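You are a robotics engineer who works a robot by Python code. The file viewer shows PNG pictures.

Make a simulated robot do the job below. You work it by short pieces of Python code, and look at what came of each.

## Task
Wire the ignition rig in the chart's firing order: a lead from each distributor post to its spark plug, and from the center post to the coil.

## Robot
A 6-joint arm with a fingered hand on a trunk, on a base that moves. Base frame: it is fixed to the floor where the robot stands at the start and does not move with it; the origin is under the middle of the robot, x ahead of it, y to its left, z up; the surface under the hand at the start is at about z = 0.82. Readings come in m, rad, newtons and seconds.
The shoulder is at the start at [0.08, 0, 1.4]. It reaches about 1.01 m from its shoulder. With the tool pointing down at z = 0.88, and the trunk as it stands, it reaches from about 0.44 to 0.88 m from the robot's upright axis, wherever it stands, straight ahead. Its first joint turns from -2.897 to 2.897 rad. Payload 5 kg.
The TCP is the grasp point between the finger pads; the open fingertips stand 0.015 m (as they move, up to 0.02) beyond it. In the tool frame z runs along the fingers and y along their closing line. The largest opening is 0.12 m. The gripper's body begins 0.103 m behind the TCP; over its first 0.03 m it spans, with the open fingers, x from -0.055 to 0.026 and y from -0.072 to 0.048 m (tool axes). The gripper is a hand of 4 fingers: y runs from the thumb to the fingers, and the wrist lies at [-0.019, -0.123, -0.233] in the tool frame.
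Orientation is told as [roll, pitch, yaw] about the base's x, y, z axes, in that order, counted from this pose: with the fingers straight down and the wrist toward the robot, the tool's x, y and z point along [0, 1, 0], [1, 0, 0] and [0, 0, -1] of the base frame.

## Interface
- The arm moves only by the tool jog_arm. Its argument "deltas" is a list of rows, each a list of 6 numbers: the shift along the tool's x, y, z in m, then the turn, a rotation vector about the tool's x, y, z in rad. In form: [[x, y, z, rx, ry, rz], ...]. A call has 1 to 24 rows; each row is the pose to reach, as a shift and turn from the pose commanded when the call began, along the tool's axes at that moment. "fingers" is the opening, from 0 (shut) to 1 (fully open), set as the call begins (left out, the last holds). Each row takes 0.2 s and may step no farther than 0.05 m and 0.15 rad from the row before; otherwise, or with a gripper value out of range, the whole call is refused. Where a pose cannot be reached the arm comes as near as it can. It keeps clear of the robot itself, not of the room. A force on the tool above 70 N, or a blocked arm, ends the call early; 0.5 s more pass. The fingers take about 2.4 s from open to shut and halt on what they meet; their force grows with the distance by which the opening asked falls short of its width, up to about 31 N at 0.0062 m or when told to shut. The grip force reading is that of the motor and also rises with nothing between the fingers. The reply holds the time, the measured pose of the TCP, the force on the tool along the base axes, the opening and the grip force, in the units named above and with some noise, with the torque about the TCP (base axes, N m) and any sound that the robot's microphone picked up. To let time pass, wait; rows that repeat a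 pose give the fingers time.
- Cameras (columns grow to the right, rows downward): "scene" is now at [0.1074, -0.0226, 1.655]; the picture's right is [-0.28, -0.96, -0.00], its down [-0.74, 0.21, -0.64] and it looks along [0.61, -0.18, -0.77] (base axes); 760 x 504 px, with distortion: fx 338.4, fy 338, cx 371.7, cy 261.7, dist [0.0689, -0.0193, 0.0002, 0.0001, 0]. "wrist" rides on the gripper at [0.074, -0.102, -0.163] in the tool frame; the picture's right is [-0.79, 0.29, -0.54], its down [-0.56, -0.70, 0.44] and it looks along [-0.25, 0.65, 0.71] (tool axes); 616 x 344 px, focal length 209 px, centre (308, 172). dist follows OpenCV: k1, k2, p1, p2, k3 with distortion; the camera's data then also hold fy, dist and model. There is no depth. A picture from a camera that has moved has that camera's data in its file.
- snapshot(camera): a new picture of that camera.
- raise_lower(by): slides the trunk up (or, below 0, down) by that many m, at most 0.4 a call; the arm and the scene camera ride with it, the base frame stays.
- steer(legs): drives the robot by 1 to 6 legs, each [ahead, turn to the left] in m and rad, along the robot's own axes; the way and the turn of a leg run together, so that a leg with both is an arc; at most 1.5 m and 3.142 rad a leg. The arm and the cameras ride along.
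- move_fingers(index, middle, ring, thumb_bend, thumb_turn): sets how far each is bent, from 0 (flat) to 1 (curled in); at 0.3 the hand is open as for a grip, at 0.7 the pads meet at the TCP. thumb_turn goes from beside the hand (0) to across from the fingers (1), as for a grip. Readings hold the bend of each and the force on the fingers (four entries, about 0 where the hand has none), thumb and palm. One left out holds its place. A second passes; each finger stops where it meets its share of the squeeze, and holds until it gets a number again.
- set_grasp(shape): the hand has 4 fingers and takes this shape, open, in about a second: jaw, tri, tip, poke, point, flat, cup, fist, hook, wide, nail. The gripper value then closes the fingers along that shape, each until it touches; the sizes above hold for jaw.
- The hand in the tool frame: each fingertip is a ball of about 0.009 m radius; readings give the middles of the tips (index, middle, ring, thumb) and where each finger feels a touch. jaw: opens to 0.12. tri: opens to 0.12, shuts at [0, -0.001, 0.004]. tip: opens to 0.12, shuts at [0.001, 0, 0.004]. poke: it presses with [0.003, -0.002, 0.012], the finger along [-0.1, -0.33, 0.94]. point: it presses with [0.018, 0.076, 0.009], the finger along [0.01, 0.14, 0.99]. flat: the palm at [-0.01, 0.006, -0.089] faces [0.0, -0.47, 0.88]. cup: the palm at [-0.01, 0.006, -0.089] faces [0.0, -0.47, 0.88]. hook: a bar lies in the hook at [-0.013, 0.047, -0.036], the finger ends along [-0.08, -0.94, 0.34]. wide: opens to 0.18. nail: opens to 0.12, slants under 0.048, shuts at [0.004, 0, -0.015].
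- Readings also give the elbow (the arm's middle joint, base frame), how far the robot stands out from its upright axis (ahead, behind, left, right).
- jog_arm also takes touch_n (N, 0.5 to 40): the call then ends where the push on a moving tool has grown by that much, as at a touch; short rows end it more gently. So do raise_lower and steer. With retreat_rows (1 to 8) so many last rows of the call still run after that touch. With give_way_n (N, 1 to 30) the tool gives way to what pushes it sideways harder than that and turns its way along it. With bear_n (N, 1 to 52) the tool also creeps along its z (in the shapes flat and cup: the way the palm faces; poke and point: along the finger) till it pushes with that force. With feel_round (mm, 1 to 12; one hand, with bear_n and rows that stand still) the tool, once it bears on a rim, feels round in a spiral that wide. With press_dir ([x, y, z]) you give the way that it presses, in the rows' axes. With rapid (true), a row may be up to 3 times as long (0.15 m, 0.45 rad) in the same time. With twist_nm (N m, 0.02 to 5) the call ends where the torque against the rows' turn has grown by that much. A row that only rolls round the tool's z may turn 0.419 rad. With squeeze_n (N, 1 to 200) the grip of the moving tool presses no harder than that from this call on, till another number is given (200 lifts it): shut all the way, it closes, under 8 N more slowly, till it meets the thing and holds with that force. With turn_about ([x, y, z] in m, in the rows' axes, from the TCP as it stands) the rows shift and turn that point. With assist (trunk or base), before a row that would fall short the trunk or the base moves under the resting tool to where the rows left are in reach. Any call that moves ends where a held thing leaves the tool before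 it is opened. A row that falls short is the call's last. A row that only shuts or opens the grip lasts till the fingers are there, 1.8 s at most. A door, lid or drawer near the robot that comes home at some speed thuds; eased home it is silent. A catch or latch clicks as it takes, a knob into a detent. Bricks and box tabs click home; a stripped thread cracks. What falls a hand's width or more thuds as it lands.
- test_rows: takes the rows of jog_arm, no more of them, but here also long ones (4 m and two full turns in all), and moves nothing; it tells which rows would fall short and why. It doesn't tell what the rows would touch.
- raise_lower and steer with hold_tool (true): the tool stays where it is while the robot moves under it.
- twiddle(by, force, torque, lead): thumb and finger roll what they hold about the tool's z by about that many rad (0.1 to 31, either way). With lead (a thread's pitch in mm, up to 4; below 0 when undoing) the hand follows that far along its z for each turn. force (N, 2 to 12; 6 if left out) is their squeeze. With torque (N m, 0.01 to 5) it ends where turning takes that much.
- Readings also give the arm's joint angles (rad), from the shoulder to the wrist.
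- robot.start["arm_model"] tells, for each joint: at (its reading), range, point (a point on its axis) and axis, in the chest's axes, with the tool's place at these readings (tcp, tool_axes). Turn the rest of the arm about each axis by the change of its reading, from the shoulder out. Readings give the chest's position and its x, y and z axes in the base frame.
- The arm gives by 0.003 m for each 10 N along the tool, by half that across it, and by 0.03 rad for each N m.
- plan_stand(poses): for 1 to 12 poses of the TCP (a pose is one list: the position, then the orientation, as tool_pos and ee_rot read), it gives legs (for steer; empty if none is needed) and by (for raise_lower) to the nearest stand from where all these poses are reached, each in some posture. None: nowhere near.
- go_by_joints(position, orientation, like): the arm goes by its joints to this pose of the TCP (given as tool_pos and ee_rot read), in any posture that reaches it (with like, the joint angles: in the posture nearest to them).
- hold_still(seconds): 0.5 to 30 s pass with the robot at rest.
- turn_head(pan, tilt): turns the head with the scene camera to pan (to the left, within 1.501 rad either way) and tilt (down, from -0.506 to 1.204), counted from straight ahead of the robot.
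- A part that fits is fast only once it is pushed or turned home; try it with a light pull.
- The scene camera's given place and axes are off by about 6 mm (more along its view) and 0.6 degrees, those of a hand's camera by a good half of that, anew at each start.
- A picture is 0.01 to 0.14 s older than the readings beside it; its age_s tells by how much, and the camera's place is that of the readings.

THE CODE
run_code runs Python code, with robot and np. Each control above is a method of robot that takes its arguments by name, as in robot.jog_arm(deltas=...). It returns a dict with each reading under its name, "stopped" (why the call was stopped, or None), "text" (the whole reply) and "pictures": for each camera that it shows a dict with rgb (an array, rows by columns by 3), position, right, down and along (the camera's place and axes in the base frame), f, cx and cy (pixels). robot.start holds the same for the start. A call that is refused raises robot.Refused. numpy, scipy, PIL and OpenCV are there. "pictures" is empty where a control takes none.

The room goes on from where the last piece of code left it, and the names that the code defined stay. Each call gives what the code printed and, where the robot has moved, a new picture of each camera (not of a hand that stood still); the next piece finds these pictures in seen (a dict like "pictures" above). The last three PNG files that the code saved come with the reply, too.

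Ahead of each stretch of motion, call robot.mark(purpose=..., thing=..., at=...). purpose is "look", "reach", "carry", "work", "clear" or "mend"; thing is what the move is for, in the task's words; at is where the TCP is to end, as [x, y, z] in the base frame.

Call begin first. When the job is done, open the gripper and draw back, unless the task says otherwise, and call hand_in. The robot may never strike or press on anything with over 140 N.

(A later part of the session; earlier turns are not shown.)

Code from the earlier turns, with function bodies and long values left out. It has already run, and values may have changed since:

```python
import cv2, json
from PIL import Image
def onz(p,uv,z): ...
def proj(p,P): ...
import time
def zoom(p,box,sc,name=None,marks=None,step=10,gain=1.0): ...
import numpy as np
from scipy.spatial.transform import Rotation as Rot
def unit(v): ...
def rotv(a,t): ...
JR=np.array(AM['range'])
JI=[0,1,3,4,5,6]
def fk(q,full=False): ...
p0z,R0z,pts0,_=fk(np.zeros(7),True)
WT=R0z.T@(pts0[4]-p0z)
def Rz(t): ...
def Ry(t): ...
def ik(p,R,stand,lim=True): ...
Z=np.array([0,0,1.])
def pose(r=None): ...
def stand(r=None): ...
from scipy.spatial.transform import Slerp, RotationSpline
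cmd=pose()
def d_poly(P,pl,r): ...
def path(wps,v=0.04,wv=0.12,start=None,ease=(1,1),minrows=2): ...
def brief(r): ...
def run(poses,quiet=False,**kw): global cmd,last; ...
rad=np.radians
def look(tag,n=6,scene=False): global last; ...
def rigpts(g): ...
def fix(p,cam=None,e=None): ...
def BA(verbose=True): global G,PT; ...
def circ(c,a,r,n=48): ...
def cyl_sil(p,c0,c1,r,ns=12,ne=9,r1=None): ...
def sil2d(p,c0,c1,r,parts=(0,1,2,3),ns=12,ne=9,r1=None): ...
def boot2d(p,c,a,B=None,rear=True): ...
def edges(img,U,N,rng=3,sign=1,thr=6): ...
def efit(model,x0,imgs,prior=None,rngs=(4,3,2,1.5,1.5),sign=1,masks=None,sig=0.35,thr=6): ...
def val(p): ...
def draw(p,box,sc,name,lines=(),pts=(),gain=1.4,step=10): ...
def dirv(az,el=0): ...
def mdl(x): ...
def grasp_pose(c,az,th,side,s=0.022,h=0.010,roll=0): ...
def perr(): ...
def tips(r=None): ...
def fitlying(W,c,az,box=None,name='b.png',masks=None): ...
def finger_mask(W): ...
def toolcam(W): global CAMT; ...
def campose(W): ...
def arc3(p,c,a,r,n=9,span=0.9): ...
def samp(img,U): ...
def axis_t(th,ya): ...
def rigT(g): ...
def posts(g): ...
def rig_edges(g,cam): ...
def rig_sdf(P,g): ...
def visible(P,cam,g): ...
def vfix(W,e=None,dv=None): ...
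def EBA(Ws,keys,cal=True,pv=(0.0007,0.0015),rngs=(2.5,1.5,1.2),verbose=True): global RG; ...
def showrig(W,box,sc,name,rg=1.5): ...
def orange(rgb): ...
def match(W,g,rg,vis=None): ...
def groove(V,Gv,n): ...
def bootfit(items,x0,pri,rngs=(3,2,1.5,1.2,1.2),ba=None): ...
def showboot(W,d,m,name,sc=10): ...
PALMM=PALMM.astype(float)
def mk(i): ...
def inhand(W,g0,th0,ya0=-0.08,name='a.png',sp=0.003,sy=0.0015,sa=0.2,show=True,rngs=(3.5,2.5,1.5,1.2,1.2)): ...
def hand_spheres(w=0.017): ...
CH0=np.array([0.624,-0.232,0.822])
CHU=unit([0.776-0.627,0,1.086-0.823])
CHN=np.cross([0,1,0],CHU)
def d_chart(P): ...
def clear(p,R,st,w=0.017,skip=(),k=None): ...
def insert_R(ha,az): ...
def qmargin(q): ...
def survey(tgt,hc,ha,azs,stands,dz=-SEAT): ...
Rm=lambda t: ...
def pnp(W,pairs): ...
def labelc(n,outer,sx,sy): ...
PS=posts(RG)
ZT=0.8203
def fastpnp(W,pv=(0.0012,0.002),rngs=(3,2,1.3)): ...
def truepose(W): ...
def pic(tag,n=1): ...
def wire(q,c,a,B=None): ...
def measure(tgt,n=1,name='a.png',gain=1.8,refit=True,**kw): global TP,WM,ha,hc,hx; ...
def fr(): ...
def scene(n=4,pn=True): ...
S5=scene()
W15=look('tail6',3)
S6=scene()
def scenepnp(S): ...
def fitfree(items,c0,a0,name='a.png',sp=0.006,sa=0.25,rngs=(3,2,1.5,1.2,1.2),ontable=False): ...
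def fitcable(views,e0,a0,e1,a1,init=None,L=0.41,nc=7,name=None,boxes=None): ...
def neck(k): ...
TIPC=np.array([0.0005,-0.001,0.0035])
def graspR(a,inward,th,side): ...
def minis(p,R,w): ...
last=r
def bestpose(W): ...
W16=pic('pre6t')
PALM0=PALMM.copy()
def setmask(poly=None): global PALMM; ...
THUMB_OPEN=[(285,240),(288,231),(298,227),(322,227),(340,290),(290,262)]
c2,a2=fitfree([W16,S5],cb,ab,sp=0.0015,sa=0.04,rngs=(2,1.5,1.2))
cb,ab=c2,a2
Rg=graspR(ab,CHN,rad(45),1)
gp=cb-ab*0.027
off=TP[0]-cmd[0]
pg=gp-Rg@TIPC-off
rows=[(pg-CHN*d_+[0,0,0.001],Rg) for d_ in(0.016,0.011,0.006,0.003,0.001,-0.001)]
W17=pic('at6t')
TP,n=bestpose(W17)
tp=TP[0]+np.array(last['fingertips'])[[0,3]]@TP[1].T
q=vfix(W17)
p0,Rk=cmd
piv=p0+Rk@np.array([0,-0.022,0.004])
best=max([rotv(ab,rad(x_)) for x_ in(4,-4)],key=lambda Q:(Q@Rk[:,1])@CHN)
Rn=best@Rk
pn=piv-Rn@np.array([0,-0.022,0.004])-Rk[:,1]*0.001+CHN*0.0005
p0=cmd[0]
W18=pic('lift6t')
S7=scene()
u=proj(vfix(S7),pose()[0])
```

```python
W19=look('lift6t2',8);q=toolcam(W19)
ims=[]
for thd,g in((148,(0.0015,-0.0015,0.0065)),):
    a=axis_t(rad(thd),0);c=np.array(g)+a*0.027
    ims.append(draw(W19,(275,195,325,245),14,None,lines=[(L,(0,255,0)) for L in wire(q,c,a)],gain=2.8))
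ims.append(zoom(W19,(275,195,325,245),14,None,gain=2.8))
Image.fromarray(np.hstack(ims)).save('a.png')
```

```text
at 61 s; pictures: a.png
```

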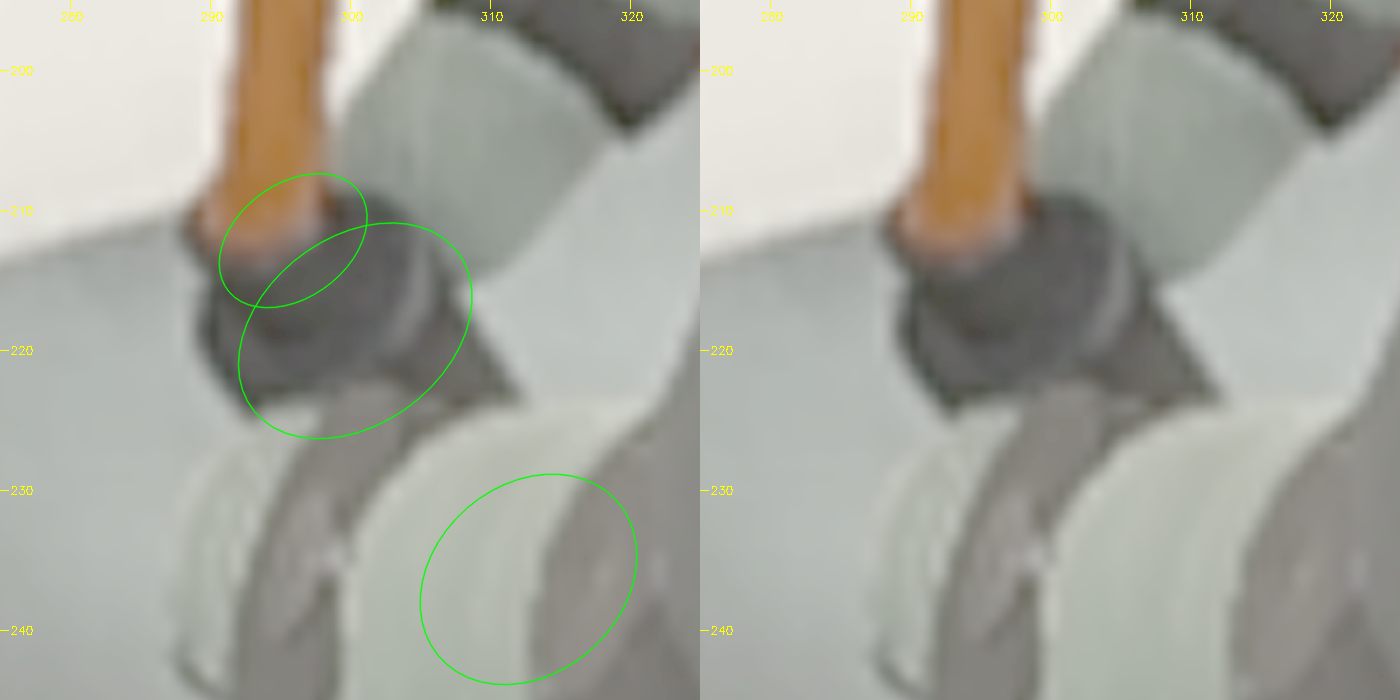

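```python
from scipy.optimize import minimize
NS=16;LC=0.42;DS=LC/NS
def expm3(w):
    t=np.linalg.norm(w,axis=1)[:,None,None]+1e-12;K=np.zeros((len(w),3,3))
    K[:,0,1]=-w[:,2];K[:,0,2]=w[:,1];K[:,1,0]=w[:,2];K[:,1,2]=-w[:,0];K[:,2,0]=-w[:,1];K[:,2,1]=w[:,0]
    K2=K@K;I=np.eye(3)
    return I+np.sin(t)/t*K+(1-np.cos(t))/t**2*K2, I-(1-np.cos(t))/t**2*K+(t-np.sin(t))/t**3*K2
def rod_fk(w,p0,R0_):
    E,Jr=expm3(w);Rs=[];R=R0_;P=[p0]
    for i in range(NS+1):
        R=R@E[i];Rs.append(R);P.append(P[-1]+R[:,2]*(DS if i<NS else 0.0423))
    return np.array(P),np.array(Rs),Jr
KW=np.ones(NS+1);KW[[0,-1]]=2
def rod(w,p0,R0_,ell,pend=None,Rend=None,mb=0.08,floor=True,obst=None,it=400,axis_only=False,kp=3e5):
    """energy in units of EI; weight per length 1/ell^3; boot weight mb (as length)"""
    wl=1/ell**3;m=np.r_[0,np.full(NS-1,DS),DS/2+mb/2,mb/2]*wl
    def f(x):
        w=x.reshape(-1,3);P,Rs,Jr=rod_fk(w,p0,R0_);E=0.5*(KW[:,None]*w*w).sum()/DS+(m*P[:,2]).sum();F=np.zeros_like(P);F[:,2]=m;T=np.zeros(3)
        if floor:
            d=np.minimum(P[:,2]-0.828,0);E+=0.5*1e5*(d*d).sum();F[:,2]+=1e5*d
        if obst is not None:
            e_,g_=obst(P);E+=e_;F+=g_
        if pend is not None: d=P[-1]-pend;E+=0.5*kp*d@d;F[-1]+=kp*d
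        if Rend is not None:
            if axis_only: E+=600*(1-Rs[-1][:,2]@Rend[:,2]);T=-600*np.cross(Rs[-1][:,2],Rend[:,2])
            else: v=Rot.from_matrix(Rs[-1]@Rend.T).as_rotvec();E+=300*v@v;T=600*v
        Fs=np.cumsum(F[::-1],0)[::-1][1:];Ms=np.cumsum(np.cross(P,F)[::-1],0)[::-1][1:]
        tq=Ms-np.cross(P[:-1],Fs)+T
        g=np.einsum('nji,nj->ni',Jr,np.einsum('nji,nj->ni',Rs,tq))+KW[:,None]*w/DS
        return E,g.ravel()
    o=minimize(f,w.ravel(),jac=True,method='L-BFGS-B',options=dict(maxiter=it,maxcor=30));w=o.x.reshape(-1,3)
    P,Rs,_=rod_fk(w,p0,R0_);return w,P,Rs
def overlay(views,curves,name,sc=2):
    ims=[]
    for W in views:
        q=vfix(W);o=cv2.resize(W['rgb'],None,fx=sc,fy=sc,interpolation=cv2.INTER_CUBIC)
        for C,col in curves:
            U=proj(q,C)
            if (U>-5000).all(): cv2.polylines(o,[((U+0.5)*sc).astype(np.int32)],False,col,1,cv2.LINE_AA)
        ims.append(cv2.copyMakeBorder(o,0,0,0,760*sc-o.shape[1],cv2.BORDER_CONSTANT))
    Image.fromarray(np.vstack(ims)).save(name)
w0=np.zeros((NS+1,3));w0[:,0]=2.3/(NS+1);cur=[]
for ell,col in((0.09,(255,0,0)),(0.12,(0,255,0)),(0.16,(0,0,255))):
    w,P,Rs=rod(w0,neck('S6'),np.eye(3),ell,pend=np.array([0.6182,-0.2212,0.8251]));cur.append((P,col));print(ell,P[:,2].max(),Rs[-1][:,2])
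overlay([W15,S6],cur,'a.png')
```

```text
0.09 0.9669324471150893 [-0.6341 -0.7727 -0.0287]
0.12 0.9833607213872508 [-0.6627 -0.7474 -0.0482]
0.16 1.0212290819699545 [-0.0521 -0.5734 -0.8176]
at 61 s; pictures: a.png
```

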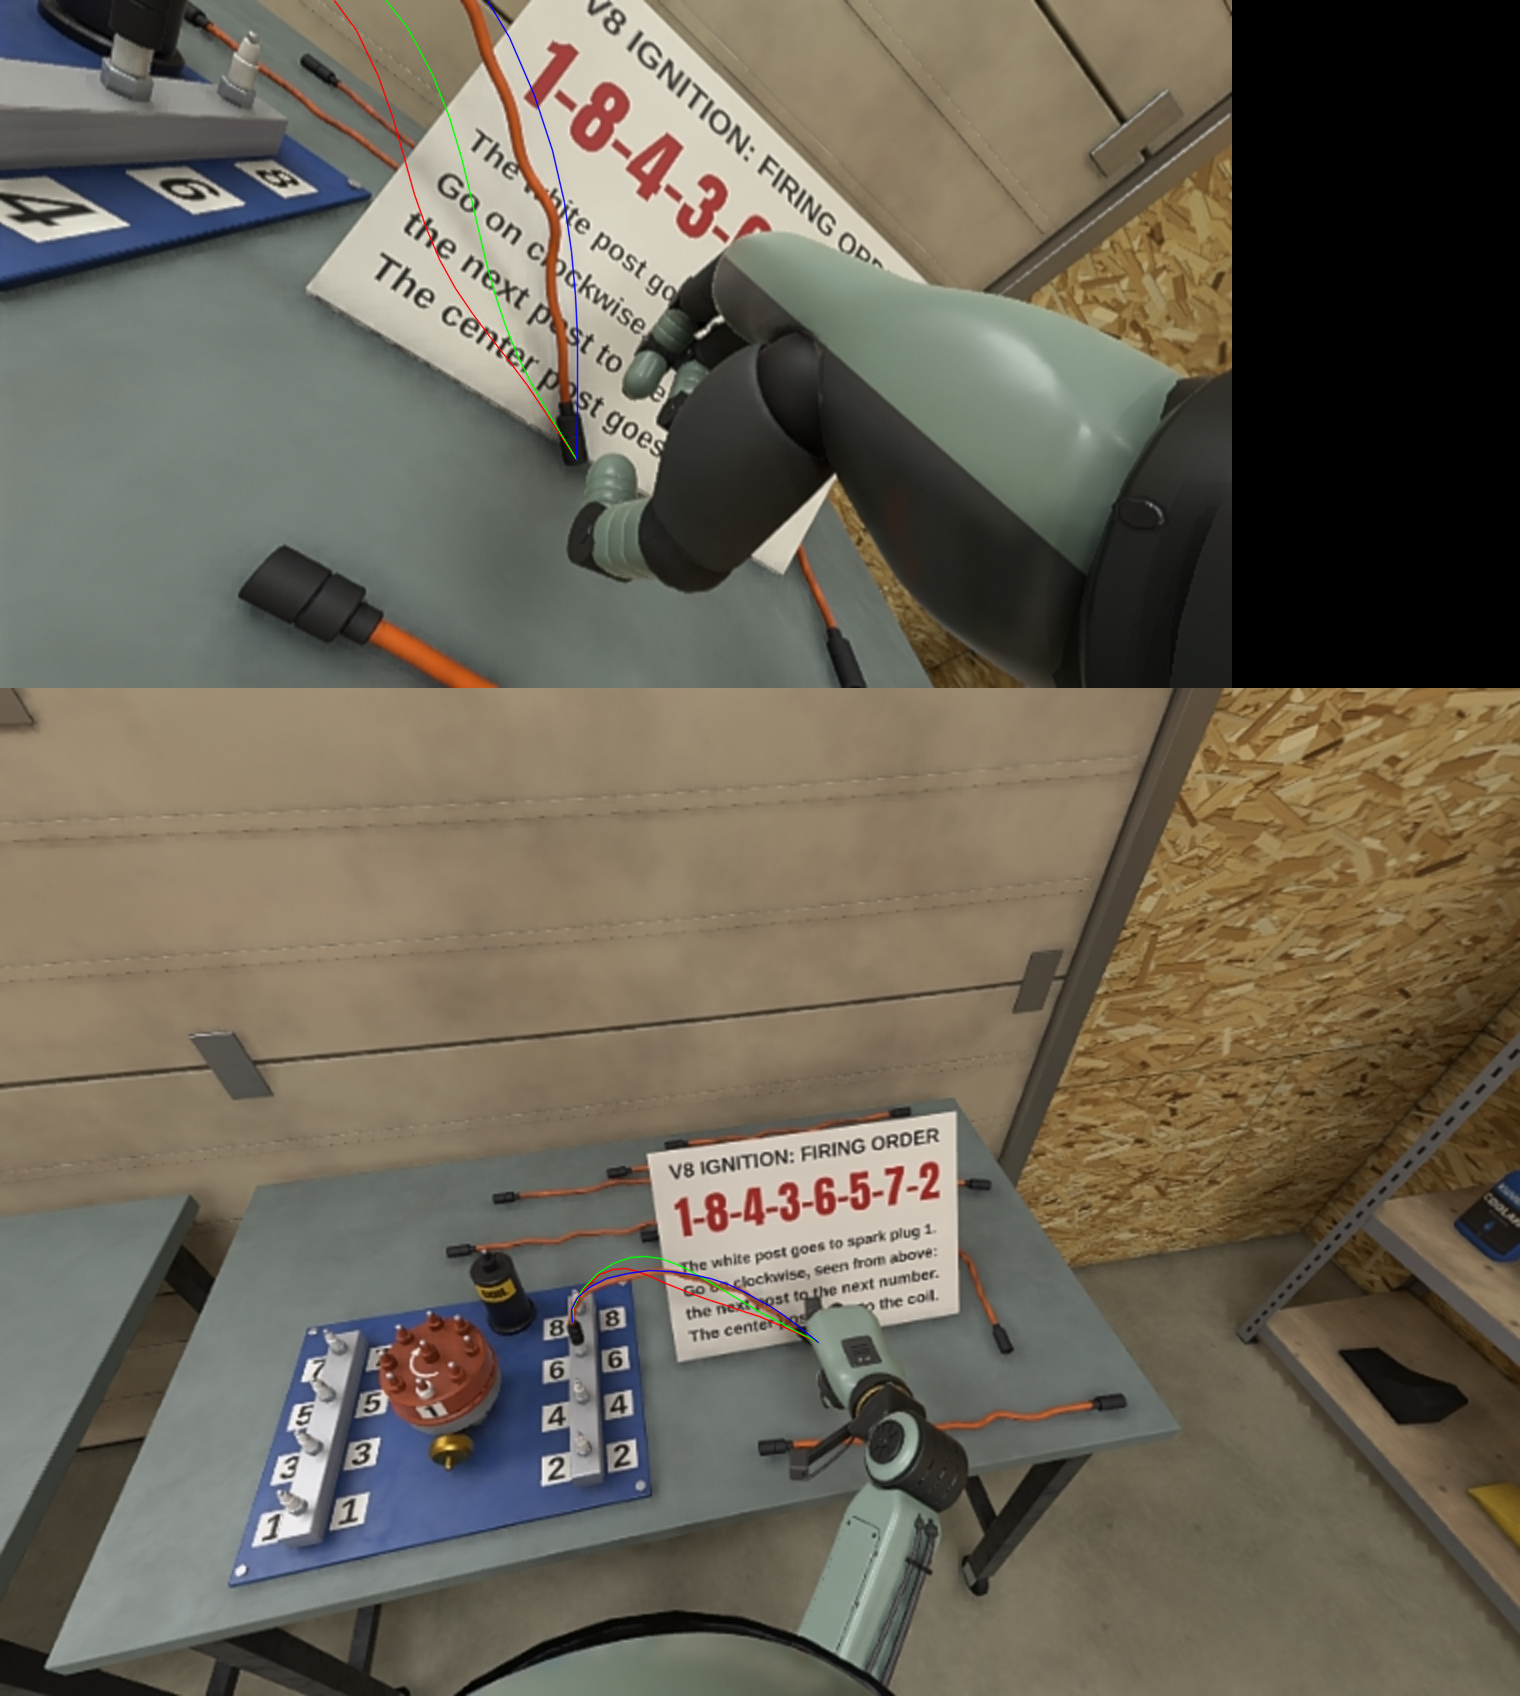

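```python
ELL=0.14
def plotc(curves,name,extra=None,xr=(0.38,1.0),yr=(-0.25,0.65),zr=(0.8,1.35)):
    k=1100;W_=int((yr[1]-yr[0])*k);H1=int((xr[1]-xr[0])*k);H2=int((zr[1]-zr[0])*k)
    im=np.full((H1+H2,W_+H1,3),255,np.uint8)
    f1=lambda P:np.c_[(yr[1]-P[:,1])*k,(xr[1]-P[:,0])*k].astype(np.int32)
    f2=lambda P:np.c_[(yr[1]-P[:,1])*k,H1+(zr[1]-P[:,2])*k].astype(np.int32)
    f3=lambda P:np.c_[W_+(P[:,0]-xr[0])*k,H1+(zr[1]-P[:,2])*k].astype(np.int32)
    ch=np.array([CH0+[0,y,0]+CHU*h for y,h in((-.21,0),(.21,0),(.21,.305),(-.21,.305),(-.21,0))])
    for f in(f1,f2,f3):
        cv2.polylines(im,[f(ch)],False,(150,150,150),1)
        for n,p in PS.items():
            u=f(np.array([p,p-[0,0,0.03]]));cv2.line(im,tuple(u[0].tolist()),tuple(u[1].tolist()),(0,0,0),5)
            if f is f1: cv2.putText(im,n,(int(u[0,0])+5,int(u[0,1])-3),0,0.4,(0,0,0),1)
        if extra is not None:
            for S_,col in extra:
                for u,s_ in zip(f(S_[:,:3]),S_): cv2.circle(im,tuple(u.tolist()),int(s_[3]*k),col,1,cv2.LINE_AA)
        for C,col in curves: cv2.polylines(im,[f(np.array(C))],False,col,3,cv2.LINE_AA)
    Image.fromarray(im).save(name)
def swing(w,base,Rb,tgt,dal,dpsi,n=16,h=0.08):
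    P,Rs,_=rod_fk(w,base,Rb);e0=P[-1];Re=Rs[-1];a=Re[:,2];ax=np.cross(a,-Z);ang=np.arccos(-a[2]);ax=unit(ax)
    al0=np.arctan2(*(e0-base)[1::-1]);r0=np.linalg.norm((e0-base)[:2]);e1=tgt;r1=np.linalg.norm((e1-base)[:2]);al1=np.arctan2(*(e1-base)[1::-1])
    al1+=2*np.pi*np.round((al0+dal-al1)/(2*np.pi));out=[]
    for t in np.linspace(0,1,n+1)[1:]:
        al=al0+(al1-al0)*t;rr=(r0+(r1-r0)*min(1,2*t));pe=np.r_[base[:2]+rr*dirv(al)[:2],e0[2]+(e1[2]-e0[2])*min(1,2*t)+h*np.sin(np.pi*t)]
        w,P,Rs=rod(w,base,Rb,ELL,pe,Rz(dpsi*t)@rotv(ax,ang*min(1,3*t))@Re,it=150);out.append(P)
    w,P,Rs=rod(w,base,Rb,ELL,pe,Rz(dpsi)@rotv(ax,ang)@Re,it=1500)
    return w,P,out
w6,P,Rs=rod(w0,neck('S6'),np.eye(3),ELL,pend=np.array([0.575,-0.22,0.85]),it=1500)
seat=lambda k:PS[k]-[0,0,0.018]
t0=time.time()
wa,Pa,_=swing(w6,neck('S6'),np.eye(3),seat('P4'),rad(-170),rad(-20))
wb,Pb,_=swing(w6,neck('S6'),np.eye(3),seat('P4'),rad(190),rad(100))
wc,Pc,_=swing(w6,neck('S6'),np.eye(3),seat('P4'),rad(190),rad(370))
print(time.time()-t0)
plotc([(Pa,(255,0,0)),(Pb,(0,160,0)),(Pc,(0,0,255))],'a.png')
```

```text
1.4746778011322021
at 61 s; pictures: a.png
```

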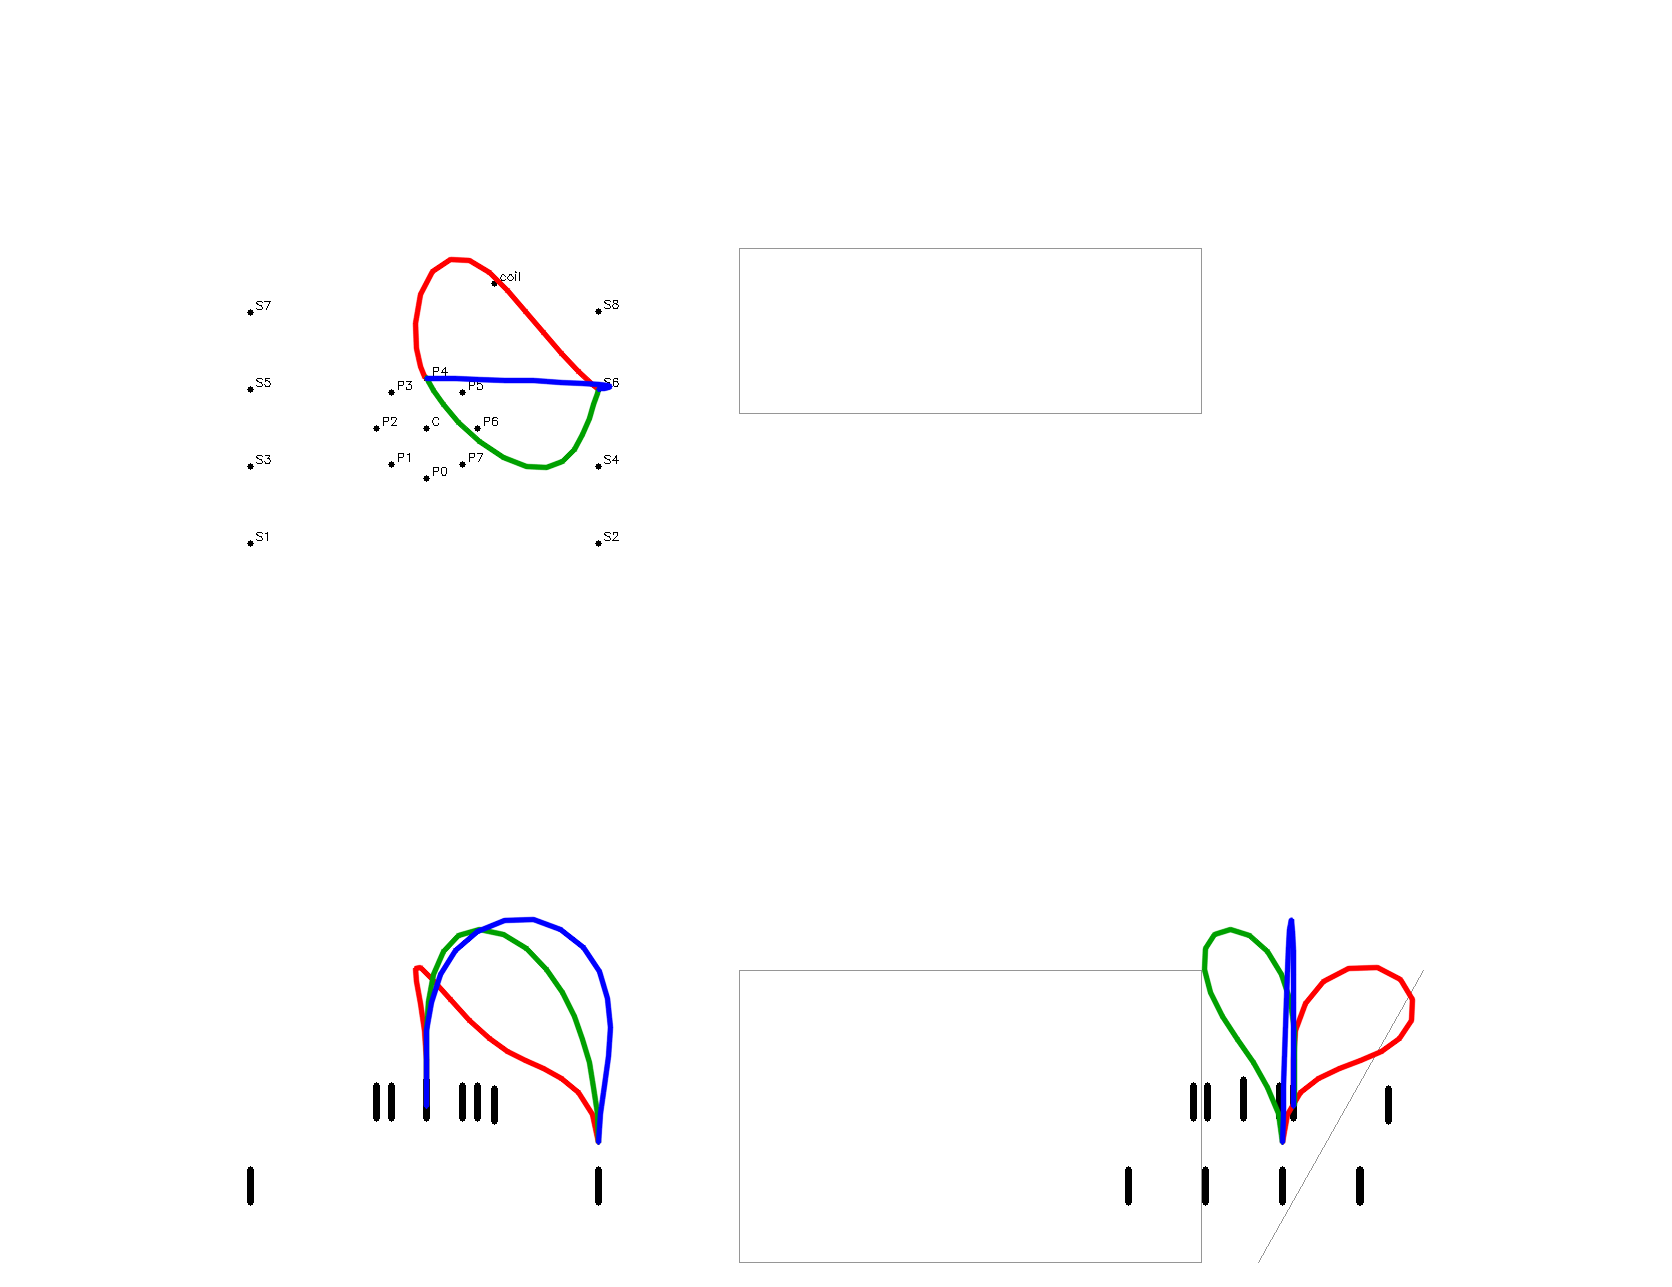

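```python
cur=[]
for dps,col in((-44,(255,0,0)),(-130,(255,140,0)),(-210,(0,160,0)),(-280,(0,0,255))):
    wa,Pa,_=swing(w6,neck('S6'),np.eye(3),seat('P4'),rad(-170),rad(dps));cur.append((Pa,col));print(dps,d_poly(np.array([PS['coil']+[0,0,h] for h in(0.0,0.04,0.08)]),Pa,0))
plotc(cur,'a.png')
def picks(c,a,st,ths=(35,),side=-1,s_=0.024,w=0.03,step=15,cab=None,minm=0.05):
    u=unit(np.cross(Z,a));v=np.cross(a,u);v*=np.sign(v[2]);out=[]
    ax=unit(np.cross(a,-Z));Qp=rotv(ax,np.arccos(-a[2]))
    for thd in ths:
        for ph in range(-180,180,step):
            n=-v*np.cos(rad(ph))+u*np.sin(rad(ph));R=graspR(a,n,rad(thd),side);p=c-a*s_-R@TIPC
            k=ik(p,R,st,False)
            if not k: continue
            m=[round(float(qmargin(x[0])),2) for x in k]
            if max(m)<minm: continue
            S,N=hand_spheres(w);P=p+S[:,:3]@R.T;zt=(P[:,2]-S[:,3]).min()-ZT
            cl=clear(p,R,st,w,skip=('table',))[0];f=Qp@n
            dc=min(float((d_poly(P,C,0.0035)-S[:,3]).min()) for C in cab) if cab else 1
            print('th',thd,'ph',ph,'f %.0f'%np.degrees(np.arctan2(f[1],f[0])),'m',m,'table %.4f'%zt,cl,'cab %.3f'%dc,'q',np.round(k[int(np.argmax(m))][0][[4,5,6]],2))
for tgt in((0.54,-0.21),(0.47,-0.08),(0.47,0.0)):
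    w_,P,Rs=rod(w6,neck('S6'),np.eye(3),ELL,pend=np.r_[tgt,0.828],it=1500);print(tgt,Rs[-1][:,2],P[:,2].max())
    picks(P[-1],Rs[-1][:,2],stand(),cab=[P[:-2]])
```

```text
-44 [0.0622 0.033  0.0155]
-130 [0.1063 0.0952 0.0698]
-210 [0.1062 0.1062 0.0941]
-280 [0.1061 0.1061 0.0997]
(0.54, -0.21) [-0.6108 -0.5133 -0.6029] 1.0109320971914442
Traceback (most recent call last):
  File "code51", line 22, in <module>
    picks(P[-1],Rs[-1][:,2],stand(),cab=[P[:-2]])
    ~~~~~^^^^^^^^^^^^^^^^^^^^^^^^^^^^^^^^^^^^^^^^
  File "code51", line 12, in picks
    k=ik(p,R,st,False)
  File "code5", line 21, in ik
    Rf=Rz(-q1)@Ry(-q2-q4)
               ~~^^^^^^^^
  File "code5", line 8, in Ry
    def Ry(t): c,s=np.cos(t),np.sin(t); return np.array([[c,0,s],[0,1,0],[-s,0,c]])
                                               ~~~~~~~~^^^^^^^^^^^^^^^^^^^^^^^^^^^^
ValueError: setting an array element with a sequence. The requested array has an inhomogeneous shape after 2 dimensions. The detected shape was (3, 3) + inhomogeneous part.
at 61 s; pictures: a.png
```

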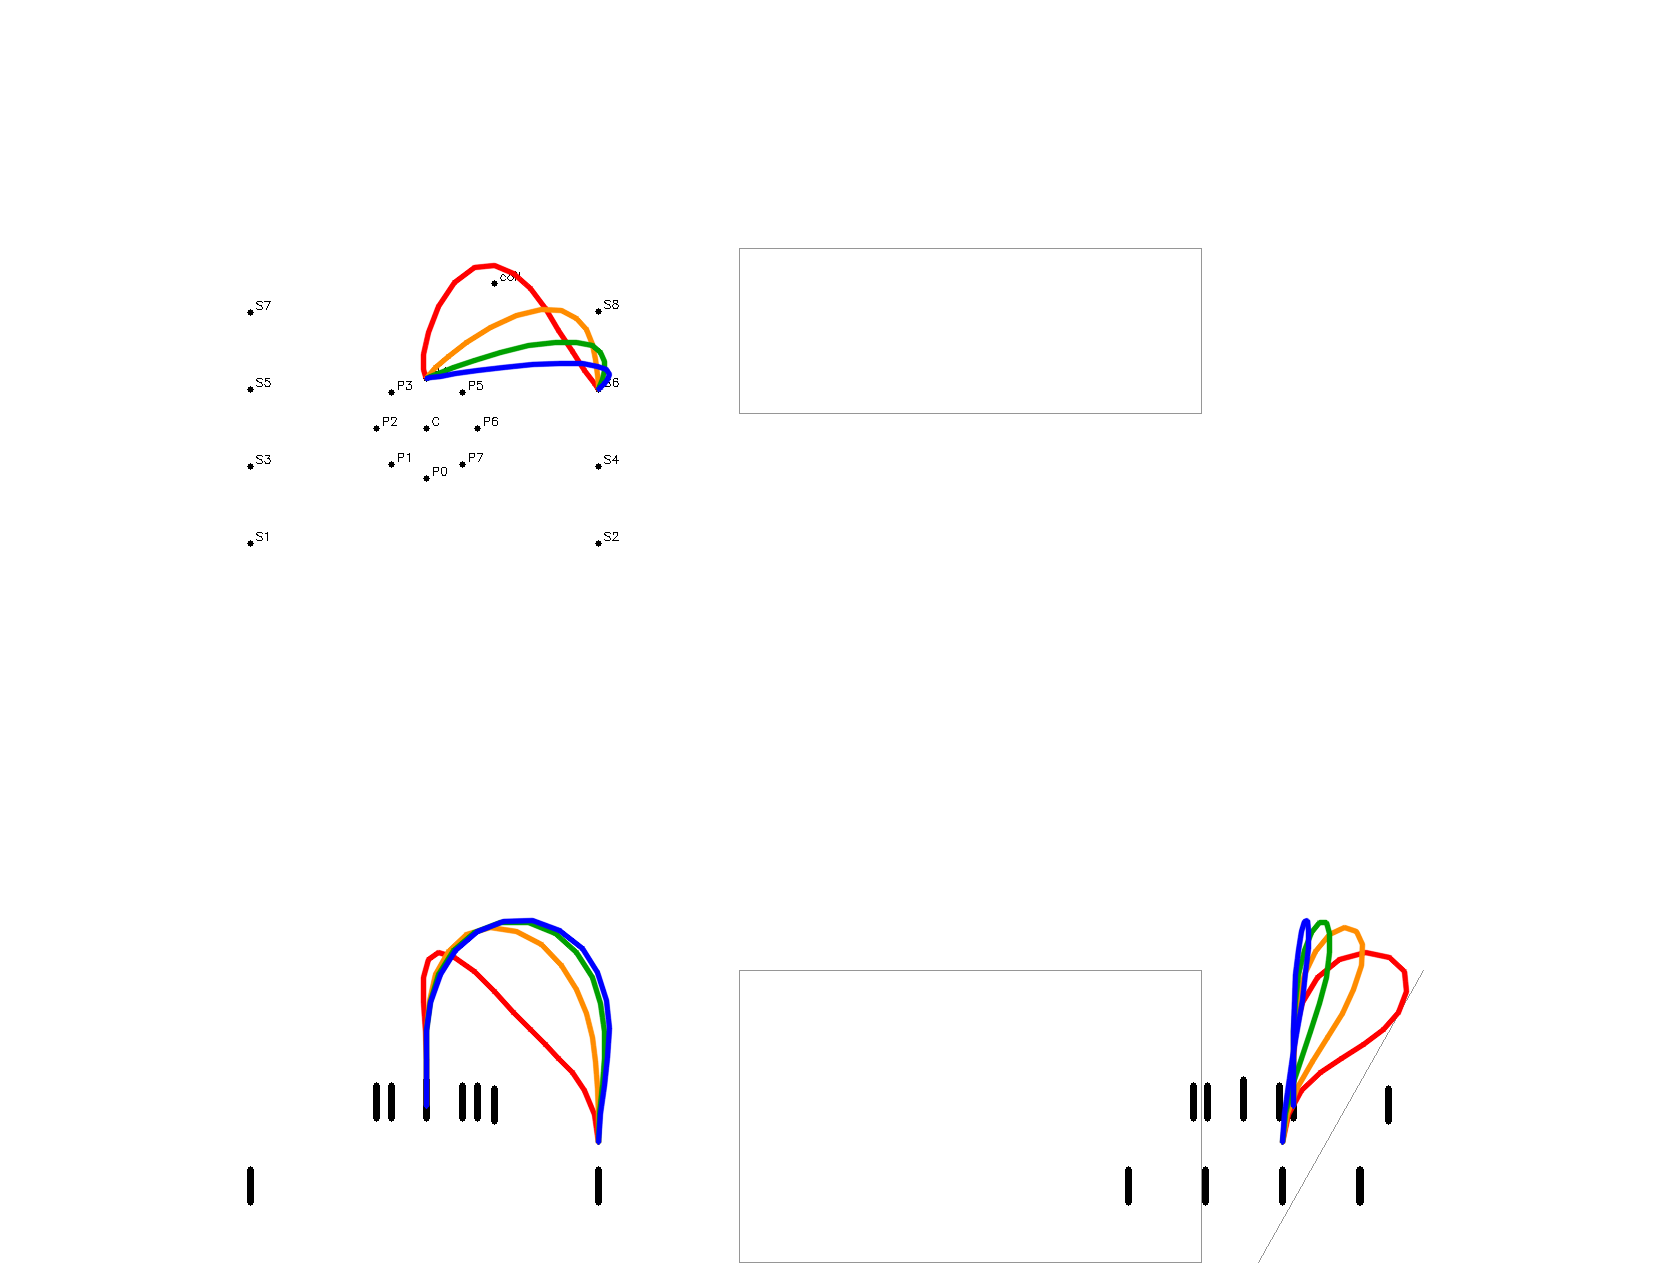

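```python
def _mkik():
    SH=np.array([0.08,0,0]);EL0=np.array([0.0387,0,-0.407]);FW0=np.array([-0.0387,0,-0.340]);L1=np.linalg.norm(EL0);L2=np.linalg.norm(FW0)
    A1=np.arctan2(EL0[0],-EL0[2]);A2=np.arctan2(FW0[0],-FW0[2]);R0z_=R0z.copy();WT_=WT.copy()
    def ik(p,R,stand,lim=True):
        B=Rz(stand[2]);o=np.array([stand[0],stand[1],stand[3]]);pc=B.T@(np.array(p)-o);Rcst=B.T@R
        w=pc+Rcst@WT_; d=w-SH; r=np.hypot(d[0],d[1]); D=np.linalg.norm(d)
        if D>L1+L2-1e-4 or D<0.1: return []
        q1=-np.arctan2(d[1],d[0]);bend=np.arccos((D*D-L1*L1-L2*L2)/(2*L1*L2));q4=bend+A1-A2
        q2=np.arctan2(r,-d[2])-np.arctan2(L2*np.sin(bend),L1+L2*np.cos(bend))-A1
        M=(Rz(-q1)@Ry(-q2-q4)).T@Rcst@R0z_.T;el=B@(SH+Rz(-q1)@Ry(-q2)@EL0)+o; ww=B@w+o;out=[]
        for sg in(1,-1):
            b=sg*np.arccos(np.clip(M[2,2],-1,1));a=np.arctan2(sg*M[1,2],sg*M[0,2]); c=np.arctan2(sg*M[2,1],-sg*M[2,0])
            q=np.array([q1,q2,0,q4,-a,-b,-c]);m=min(min(q[i]-JR[i,0],JR[i,1]-q[i]) for i in JI)
            if m>0 or not lim: out.append((q,m,el,ww))
        return out
    return ik
ik=_mkik();START=dict(robot.start);print(last['joint angles'])
ELL=0.145
for tgt in((0.55,-0.21),(0.50,-0.06)):
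    w_,P,Rs=rod(w6,neck('S6'),np.eye(3),ELL,pend=np.r_[tgt,0.828],it=1500);print(tgt,Rs[-1][:,2],P[:,2].max())
    for h in(1.4,1.52): print(h);picks(P[-1],Rs[-1][:,2],(0,0,0,h),cab=[P[:-2]])
a35=axis_t(rad(35),0);survey('P4',TIPC+0.024*a35,a35,range(-120,76,15),[(0,0,0,h) for h in(1.4,1.52)]+[(0.12,0.18,0,1.52)])
```

```text
[0.037, -0.058, 0.0, 1.71, -1.178, -1.011, 1.321]
(0.55, -0.21) [-0.2023 -0.5731 -0.7941] 1.0217186503452869
1.4
th 35 ph -180 f -109 m [0.53, 0.21] table -0.0784 (-0.0311, 'rig', 'wrist') cab 0.007 q [-1.66 -1.44  0.35]
th 35 ph -165 f -124 m [0.32, 0.32] table -0.0921 (-0.0376, 'board', 'wrist') cab 0.007 q [-1.63 -1.68  0.75]
th 35 ph 45 f 26 m [0.07, 0.07] table 0.0059 (0.0555, 'chart', 'ttip') cab 0.007 q [ 0.47 -1.94 -2.77]
th 35 ph 60 f 11 m [0.29, 0.18] table 0.0037 (0.0613, 'chart', 'ttip') cab 0.007 q [ 0.46 -1.72 -2.64]
th 35 ph 75 f -4 m [0.27, 0.13] table 0.0023 (0.0581, 'chart', 'itip') cab 0.007 q [ 0.41 -1.45 -2.5 ]
th 35 ph 90 f -19 m [0.16, 0.01] table 0.0012 (0.052, 'chart', 'itip') cab 0.007 q [ 0.29 -1.13 -2.3 ]
th 35 ph 105 f -34 m [0.09, -0.25] table -0.0003 (0.0467, 'chart', 'itip') cab 0.007 q [ 0.03 -0.83 -1.97]
th 35 ph 120 f -49 m [0.07, 0.07] table -0.0026 (0.0421, 'chart', 'index') cab 0.007 q [-0.48 -0.65 -1.36]
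th 35 ph 135 f -64 m [0.12, 0.12] table -0.0027 (0.0327, 'chart', 'index') cab 0.007 q [-1.07 -0.71 -0.68]
th 35 ph 150 f -79 m [0.21, 0.08] table -0.0288 (0.0208, 'chart', 'index') cab 0.007 q [-1.41 -0.93 -0.22]
th 35 ph 165 f -94 m [0.35, -0.06] table -0.0568 (-0.0109, 'rig', 'fore') cab 0.007 q [-1.59 -1.19  0.08]
1.52
th 35 ph 30 f 41 m [-0.06, 0.1] table 0.0088 (0.05, 'chart', 'ttip') cab 0.007 q [-2.76  1.78  0.08]
th 35 ph 45 f 26 m [0.08, 0.16] table 0.0059 (0.0555, 'chart', 'ttip') cab 0.007 q [-2.7   1.63  0.22]
th 35 ph 60 f 11 m [0.21, 0.19] table 0.0037 (0.0613, 'chart', 'ttip') cab 0.007 q [ 0.47 -1.41 -2.79]
th 35 ph 75 f -4 m [0.26, 0.17] table 0.0023 (0.0581, 'chart', 'itip') cab 0.007 q [ 0.45 -1.13 -2.65]
th 35 ph 90 f -19 m [0.17, 0.09] table 0.0012 (0.052, 'chart', 'itip') cab 0.007 q [ 0.37 -0.8  -2.44]
th 35 ph 105 f -34 m [0.12, -0.22] table -0.0003 (0.0467, 'chart', 'itip') cab 0.007 q [ 0.05 -0.48 -1.99]
th 35 ph 120 f -49 m [0.14, 0.14] table -0.0026 (0.0421, 'chart', 'index') cab 0.007 q [-0.9  -0.36 -0.89]
th 35 ph 135 f -64 m [0.22, -0.05] table -0.0027 (0.0327, 'chart', 'index') cab 0.007 q [-1.54 -0.61 -0.09]
th 35 ph 150 f -79 m [0.36, 0.16] table -0.0288 (0.0208, 'chart', 'index') cab 0.007 q [-1.73 -0.93  0.3 ]
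th 35 ph 165 f -94 m [0.23, 0.23] table -0.0568 (-0.0109, 'rig', 'fore') cab 0.007 q [-1.82 -1.28  0.76]
(0.5, -0.06) [-0.7753  0.3943 -0.4934] 1.0150406538623657
1.4
th 35 ph -30 f 3 m [0.05, 0.05] table -0.0007 (0.077, 'board', 'index') cab 0.005 q [ 1.07 -1.96 -1.72]
th 35 ph -15 f -12 m [0.11, 0.11] table 0.0041 (0.0717, 'board', 'index') cab 0.005 q [ 0.9 -1.9 -1.5]
th 35 ph 0 f -27 m [0.15, 0.15] table 0.0089 (0.0668, 'board', 'index') cab 0.004 q [ 0.68 -1.86 -1.3 ]
th 35 ph 15 f -42 m [0.16, 0.16] table 0.0035 (0.0592, 'chart', 'curl') cab 0.004 q [ 0.44 -1.85 -1.12]
th 35 ph 30 f -57 m [0.14, -0.09] table -0.0014 (0.0461, 'chart', 'palm') cab 0.004 q [ 0.19 -1.87 -0.95]
th 35 ph 45 f -72 m [0.1, -0.23] table -0.0056 (0.0325, 'chart', 'palm') cab 0.004 q [-0.05 -1.9  -0.79]
th 35 ph 60 f -87 m [0.07, -0.01] table -0.0088 (0.0196, 'chart', 'palm') cab 0.004 q [-0.27 -1.94 -0.64]
1.52
th 35 ph -30 f 3 m [0.29, 0.29] table -0.0007 (0.077, 'board', 'index') cab 0.005 q [ 0.96 -1.72 -2.11]
th 35 ph -15 f -12 m [0.35, 0.35] table 0.0041 (0.0717, 'board', 'index') cab 0.005 q [ 0.84 -1.65 -1.79]
th 35 ph 0 f -27 m [0.43, 0.37] table 0.0089 (0.0668, 'board', 'index') cab 0.004 q [ 0.65 -1.58 -1.52]
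th 35 ph 15 f -42 m [0.46, 0.14] table 0.0035 (0.0592, 'chart', 'curl') cab 0.004 q [ 0.42 -1.54 -1.26]
th 35 ph 30 f -57 m [0.48, -0.1] table -0.0014 (0.0461, 'chart', 'palm') cab 0.004 q [ 0.18 -1.53 -1.01]
th 35 ph 45 f -72 m [0.45, -0.23] table -0.0056 (0.0325, 'chart', 'palm') cab 0.004 q [-0.05 -1.56 -0.77]
th 35 ph 60 f -87 m [0.41, -0.03] table -0.0088 (0.0196, 'chart', 'palm') cab 0.004 q [-0.25 -1.6  -0.55]
th 35 ph 75 f -102 m [0.4, 0.13] table -0.0130 (0.0082, 'chart', 'palm') cab -0.008 q [-0.41 -1.6  -0.31]
-120 ['-', '-', '0.07/0.07'] [(0.0042, 'rig', 'ttip'), (0.1561, 'board', 'index'), (0.1628, 'table', 'index')]
-105 ['0.22/0.22', '-', '0.23/0.22'] [(0.0042, 'rig', 'ttip'), (0.1561, 'board', 'index'), (0.1628, 'table', 'index')]
-90 ['0.33/0.11', '0.51/0.49', '0.38/0.07'] [(0.0042, 'rig', 'ttip'), (0.1561, 'board', 'index'), (0.1628, 'table', 'index')]
-75 ['0.48/-0.12', '0.65/0.18', '0.24/-0.08'] [(0.0042, 'rig', 'ttip'), (0.1561, 'board', 'index'), (0.1628, 'table', 'index')]
-60 ['0.65/0.07', '0.63/-0.06', '0.11/-0.01'] [(0.004, 'rig', 'thumb'), (0.1561, 'board', 'index'), (0.1628, 'table', 'index')]
-45 ['0.56/0.32', '0.50/0.06', '0.00/0.00'] [(0.0042, 'rig', 'ttip'), (0.1561, 'board', 'index'), (0.1628, 'table', 'index')]
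-30 ['0.47/0.12', '0.40/0.24', '-0.06/-0.19'] [(0.0042, 'rig', 'ttip'), (0.1561, 'board', 'index'), (0.1628, 'table', 'index')]
-15 ['0.43/-0.28', '0.36/-0.28', '-0.05/-0.05'] [(0.0042, 'rig', 'ttip'), (0.1561, 'board', 'index'), (0.1628, 'table', 'index')]
0 ['0.43/0.13', '0.36/0.25', '0.02/0.02'] [(0.0038, 'rig', 'index'), (0.1561, 'board', 'index'), (0.1628, 'table', 'index')]
15 ['0.49/0.45', '0.42/0.42', '0.13/0.13'] [(0.004, 'rig', 'index'), (0.1561, 'board', 'index'), (0.1628, 'table', 'index')]
30 ['0.57/0.57', '0.53/0.53', '0.26/0.26'] [(0.0042, 'rig', 'ttip'), (0.1561, 'board', 'index'), (0.1628, 'table', 'index')]
45 ['0.37/0.37', '0.37/0.53', '0.12/0.12'] [(0.0042, 'rig', 'ttip'), (0.1174, 'chart', 'cam'), (0.1561, 'board', 'index')]
60 ['0.18/0.18', '0.13/0.34', '-0.06/-0.06'] [(0.0037, 'rig', 'index'), (0.0725, 'chart', 'cam'), (0.1561, 'board', 'index')]
75 ['0.02/0.02', '-', '-0.21/-0.21'] [(0.0042, 'rig', 'ttip'), (0.0493, 'chart', 'wrist'), (0.1561, 'board', 'index')]
at 61 s; pictures: none, as the robot has not moved
```

```python
robot.mark(purpose="mend",thing="lead boot, stood clear of the chart for a new grip",at=[0.562,-0.19,0.85])
p0,Rk=cmd
p1=np.array([0.563,-0.188,0.851])
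r=run(path([(p1,Rk)],v=0.012))
r=run([cmd]*2,fingers=0.25);fr()
a_est=unit([-0.25,-0.65,-0.7]);c_est=np.array([0.553,-0.21,0.827])
def pickph(c,a,ph,thd=35,s_=0.024,side=-1):
    u=unit(np.cross(Z,a));v=np.cross(a,u);v*=np.sign(v[2]);n=-v*np.cos(rad(ph))+u*np.sin(rad(ph));R=graspR(a,n,rad(thd),side);return c-a*s_-R@TIPC,R,n
pg,Rg,n=pickph(c_est,a_est,55)
sl=Slerp([0,1],Rot.from_matrix([Rk,Rg]));print(np.degrees(Rot.from_matrix(Rk.T@Rg).as_rotvec()),Rk[:,2],Rg[:,2])
def jpath(qa,qb,st,n):
    out=[]
    for t in np.linspace(0,1,n+1)[1:]:
        p,R=fk(qa+(qb-qa)*t);out.append((Rz(st[2])@p+[st[0],st[1],st[3]],Rz(st[2])@R))
    return out
pa=p1-CHN*0.035+[0,0,0.015];pb=pg-n*0.04+[0,0,0.015]
qa=ik(pa,Rk,stand(),False)[0][0];qb=ik(pb,Rg,stand(),False)[0][0];print(qa,qb)
mid=jpath(qa,qb,stand(),8)
for p_,R_ in mid: print(p_,R_[:,2],clear(p_,R_,stand(),0.03)[:2])
```

```text
t 62.0 stop None pos [ 0.5626 -0.1866  0.8479] err [-0.4  1.4 -3.1] [-0.006  0.006  0.001] F [0.4, 0.1, -1.2] w 0.0126 gf 5.9
   {'touch': [[0.0026, 0.0068, 0.0054], None, None, [0.0023, -0.0098, 0.0061]], "joints allow a turn about the tool's z of": [2.094, -0.524]}
t 63.8 stop None pos [ 0.5643 -0.1877  0.8483] err [ 1.3  0.3 -2.7] [-0.006  0.005 -0.003] F [0.3, -0.3, 1.5] w 0.0296 gf 0.0
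   {'mean force': [-0.14, -0.08, 0.49], 'touch': [None, None, None, [0.0041, -0.0286, 0.0154]], "joints allow a turn about the tool's z of": [2.094, -0.524]}
  fingers [0.1, 0.0, 0.0, 0.1, 1.4, 0.0] [0.0012, 0.0243, 0.0048] [-0.0002, -0.0254, 0.0022] [None, None, None, [0.0041, -0.0286, 0.0154]]
[ -26.9658   -0.1366 -171.8536] [ 0.3538 -0.4836 -0.8006] [ 0.6006 -0.3076 -0.738 ]
[ 0.005  -0.1912  0.      1.8803 -1.1665 -1.0501  1.3029] [ 0.5235  0.1294  0.      1.9287  0.3416 -1.8885 -2.634 ]
[ 0.504  -0.2074  0.8547] [ 0.0506 -0.5061 -0.861 ] [(0.0189, 'table', 'thumb'), (0.0895, 'rig', 'cam')]
[ 0.4778 -0.2157  0.8355] [-0.1972 -0.5095 -0.8375] [(0.0089, 'table', 'thumb'), (0.0895, 'board', 'cam')]
[ 0.459  -0.2182  0.8265] [-0.3421 -0.5394 -0.7694] [(-0.0055, 'table', 'index'), (0.1008, 'chart', 'index')]
[ 0.451  -0.2193  0.8256] [-0.357  -0.6061 -0.7108] [(-0.0145, 'table', 'index'), (0.1062, 'chart', 'curl')]
[ 0.4553 -0.2202  0.8301] [-0.2359 -0.6747 -0.6994] [(-0.0141, 'table', 'index'), (0.1011, 'chart', 'palm')]
[ 0.4711 -0.2188  0.8389] [ 0.0023 -0.681  -0.7323] [(-0.0055, 'table', 'index'), (0.1046, 'chart', 'curl')]
[ 0.495  -0.2113  0.8536] [ 0.3079 -0.5659 -0.7648] [(0.0104, 'table', 'index'), (0.112, 'chart', 'curl')]
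[ 0.5206 -0.1954  0.8775] [ 0.6008 -0.3083 -0.7376] [(0.0342, 'table', 'index'), (0.1022, 'chart', 'ttip')]
at 64 s; pictures: scene, wrist
```

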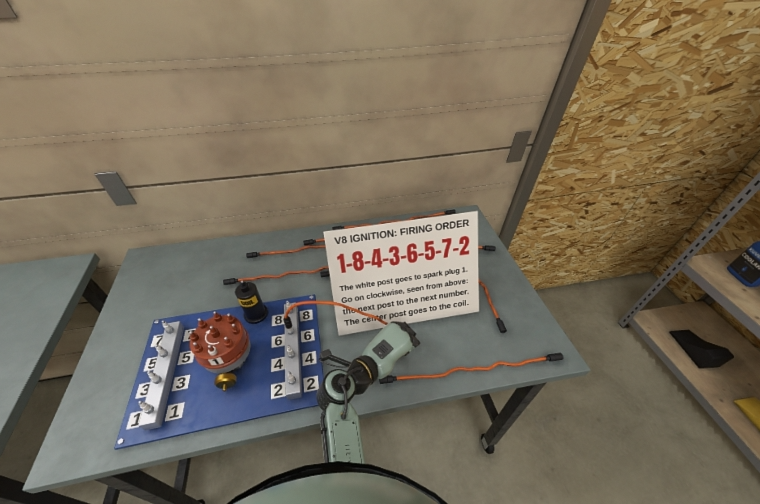

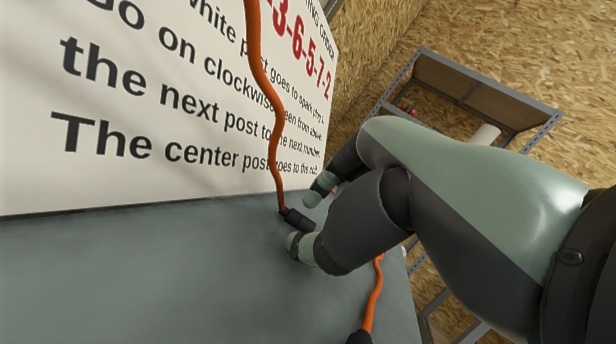

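```python
W20=look('rel6t',3);TP,n=bestpose(W20);q=vfix(W20);S8=scene();zoom(S8,(270,270,440,390),6,'b.png',gain=1.3)
zoom(W20,(255,180,345,260),9,'a.png',gain=1.8)
print(onz(q,(309,226),0.829),onz(q,(283,210.5),0.829),onz(q,(283,210.5),0.835))
```

```text
[ 0.5652 -0.2256  0.829 ] [ 0.5957 -0.2073  0.829 ] [ 0.5916 -0.1939  0.835 ]
at 64 s; pictures: b.png, a.png
```

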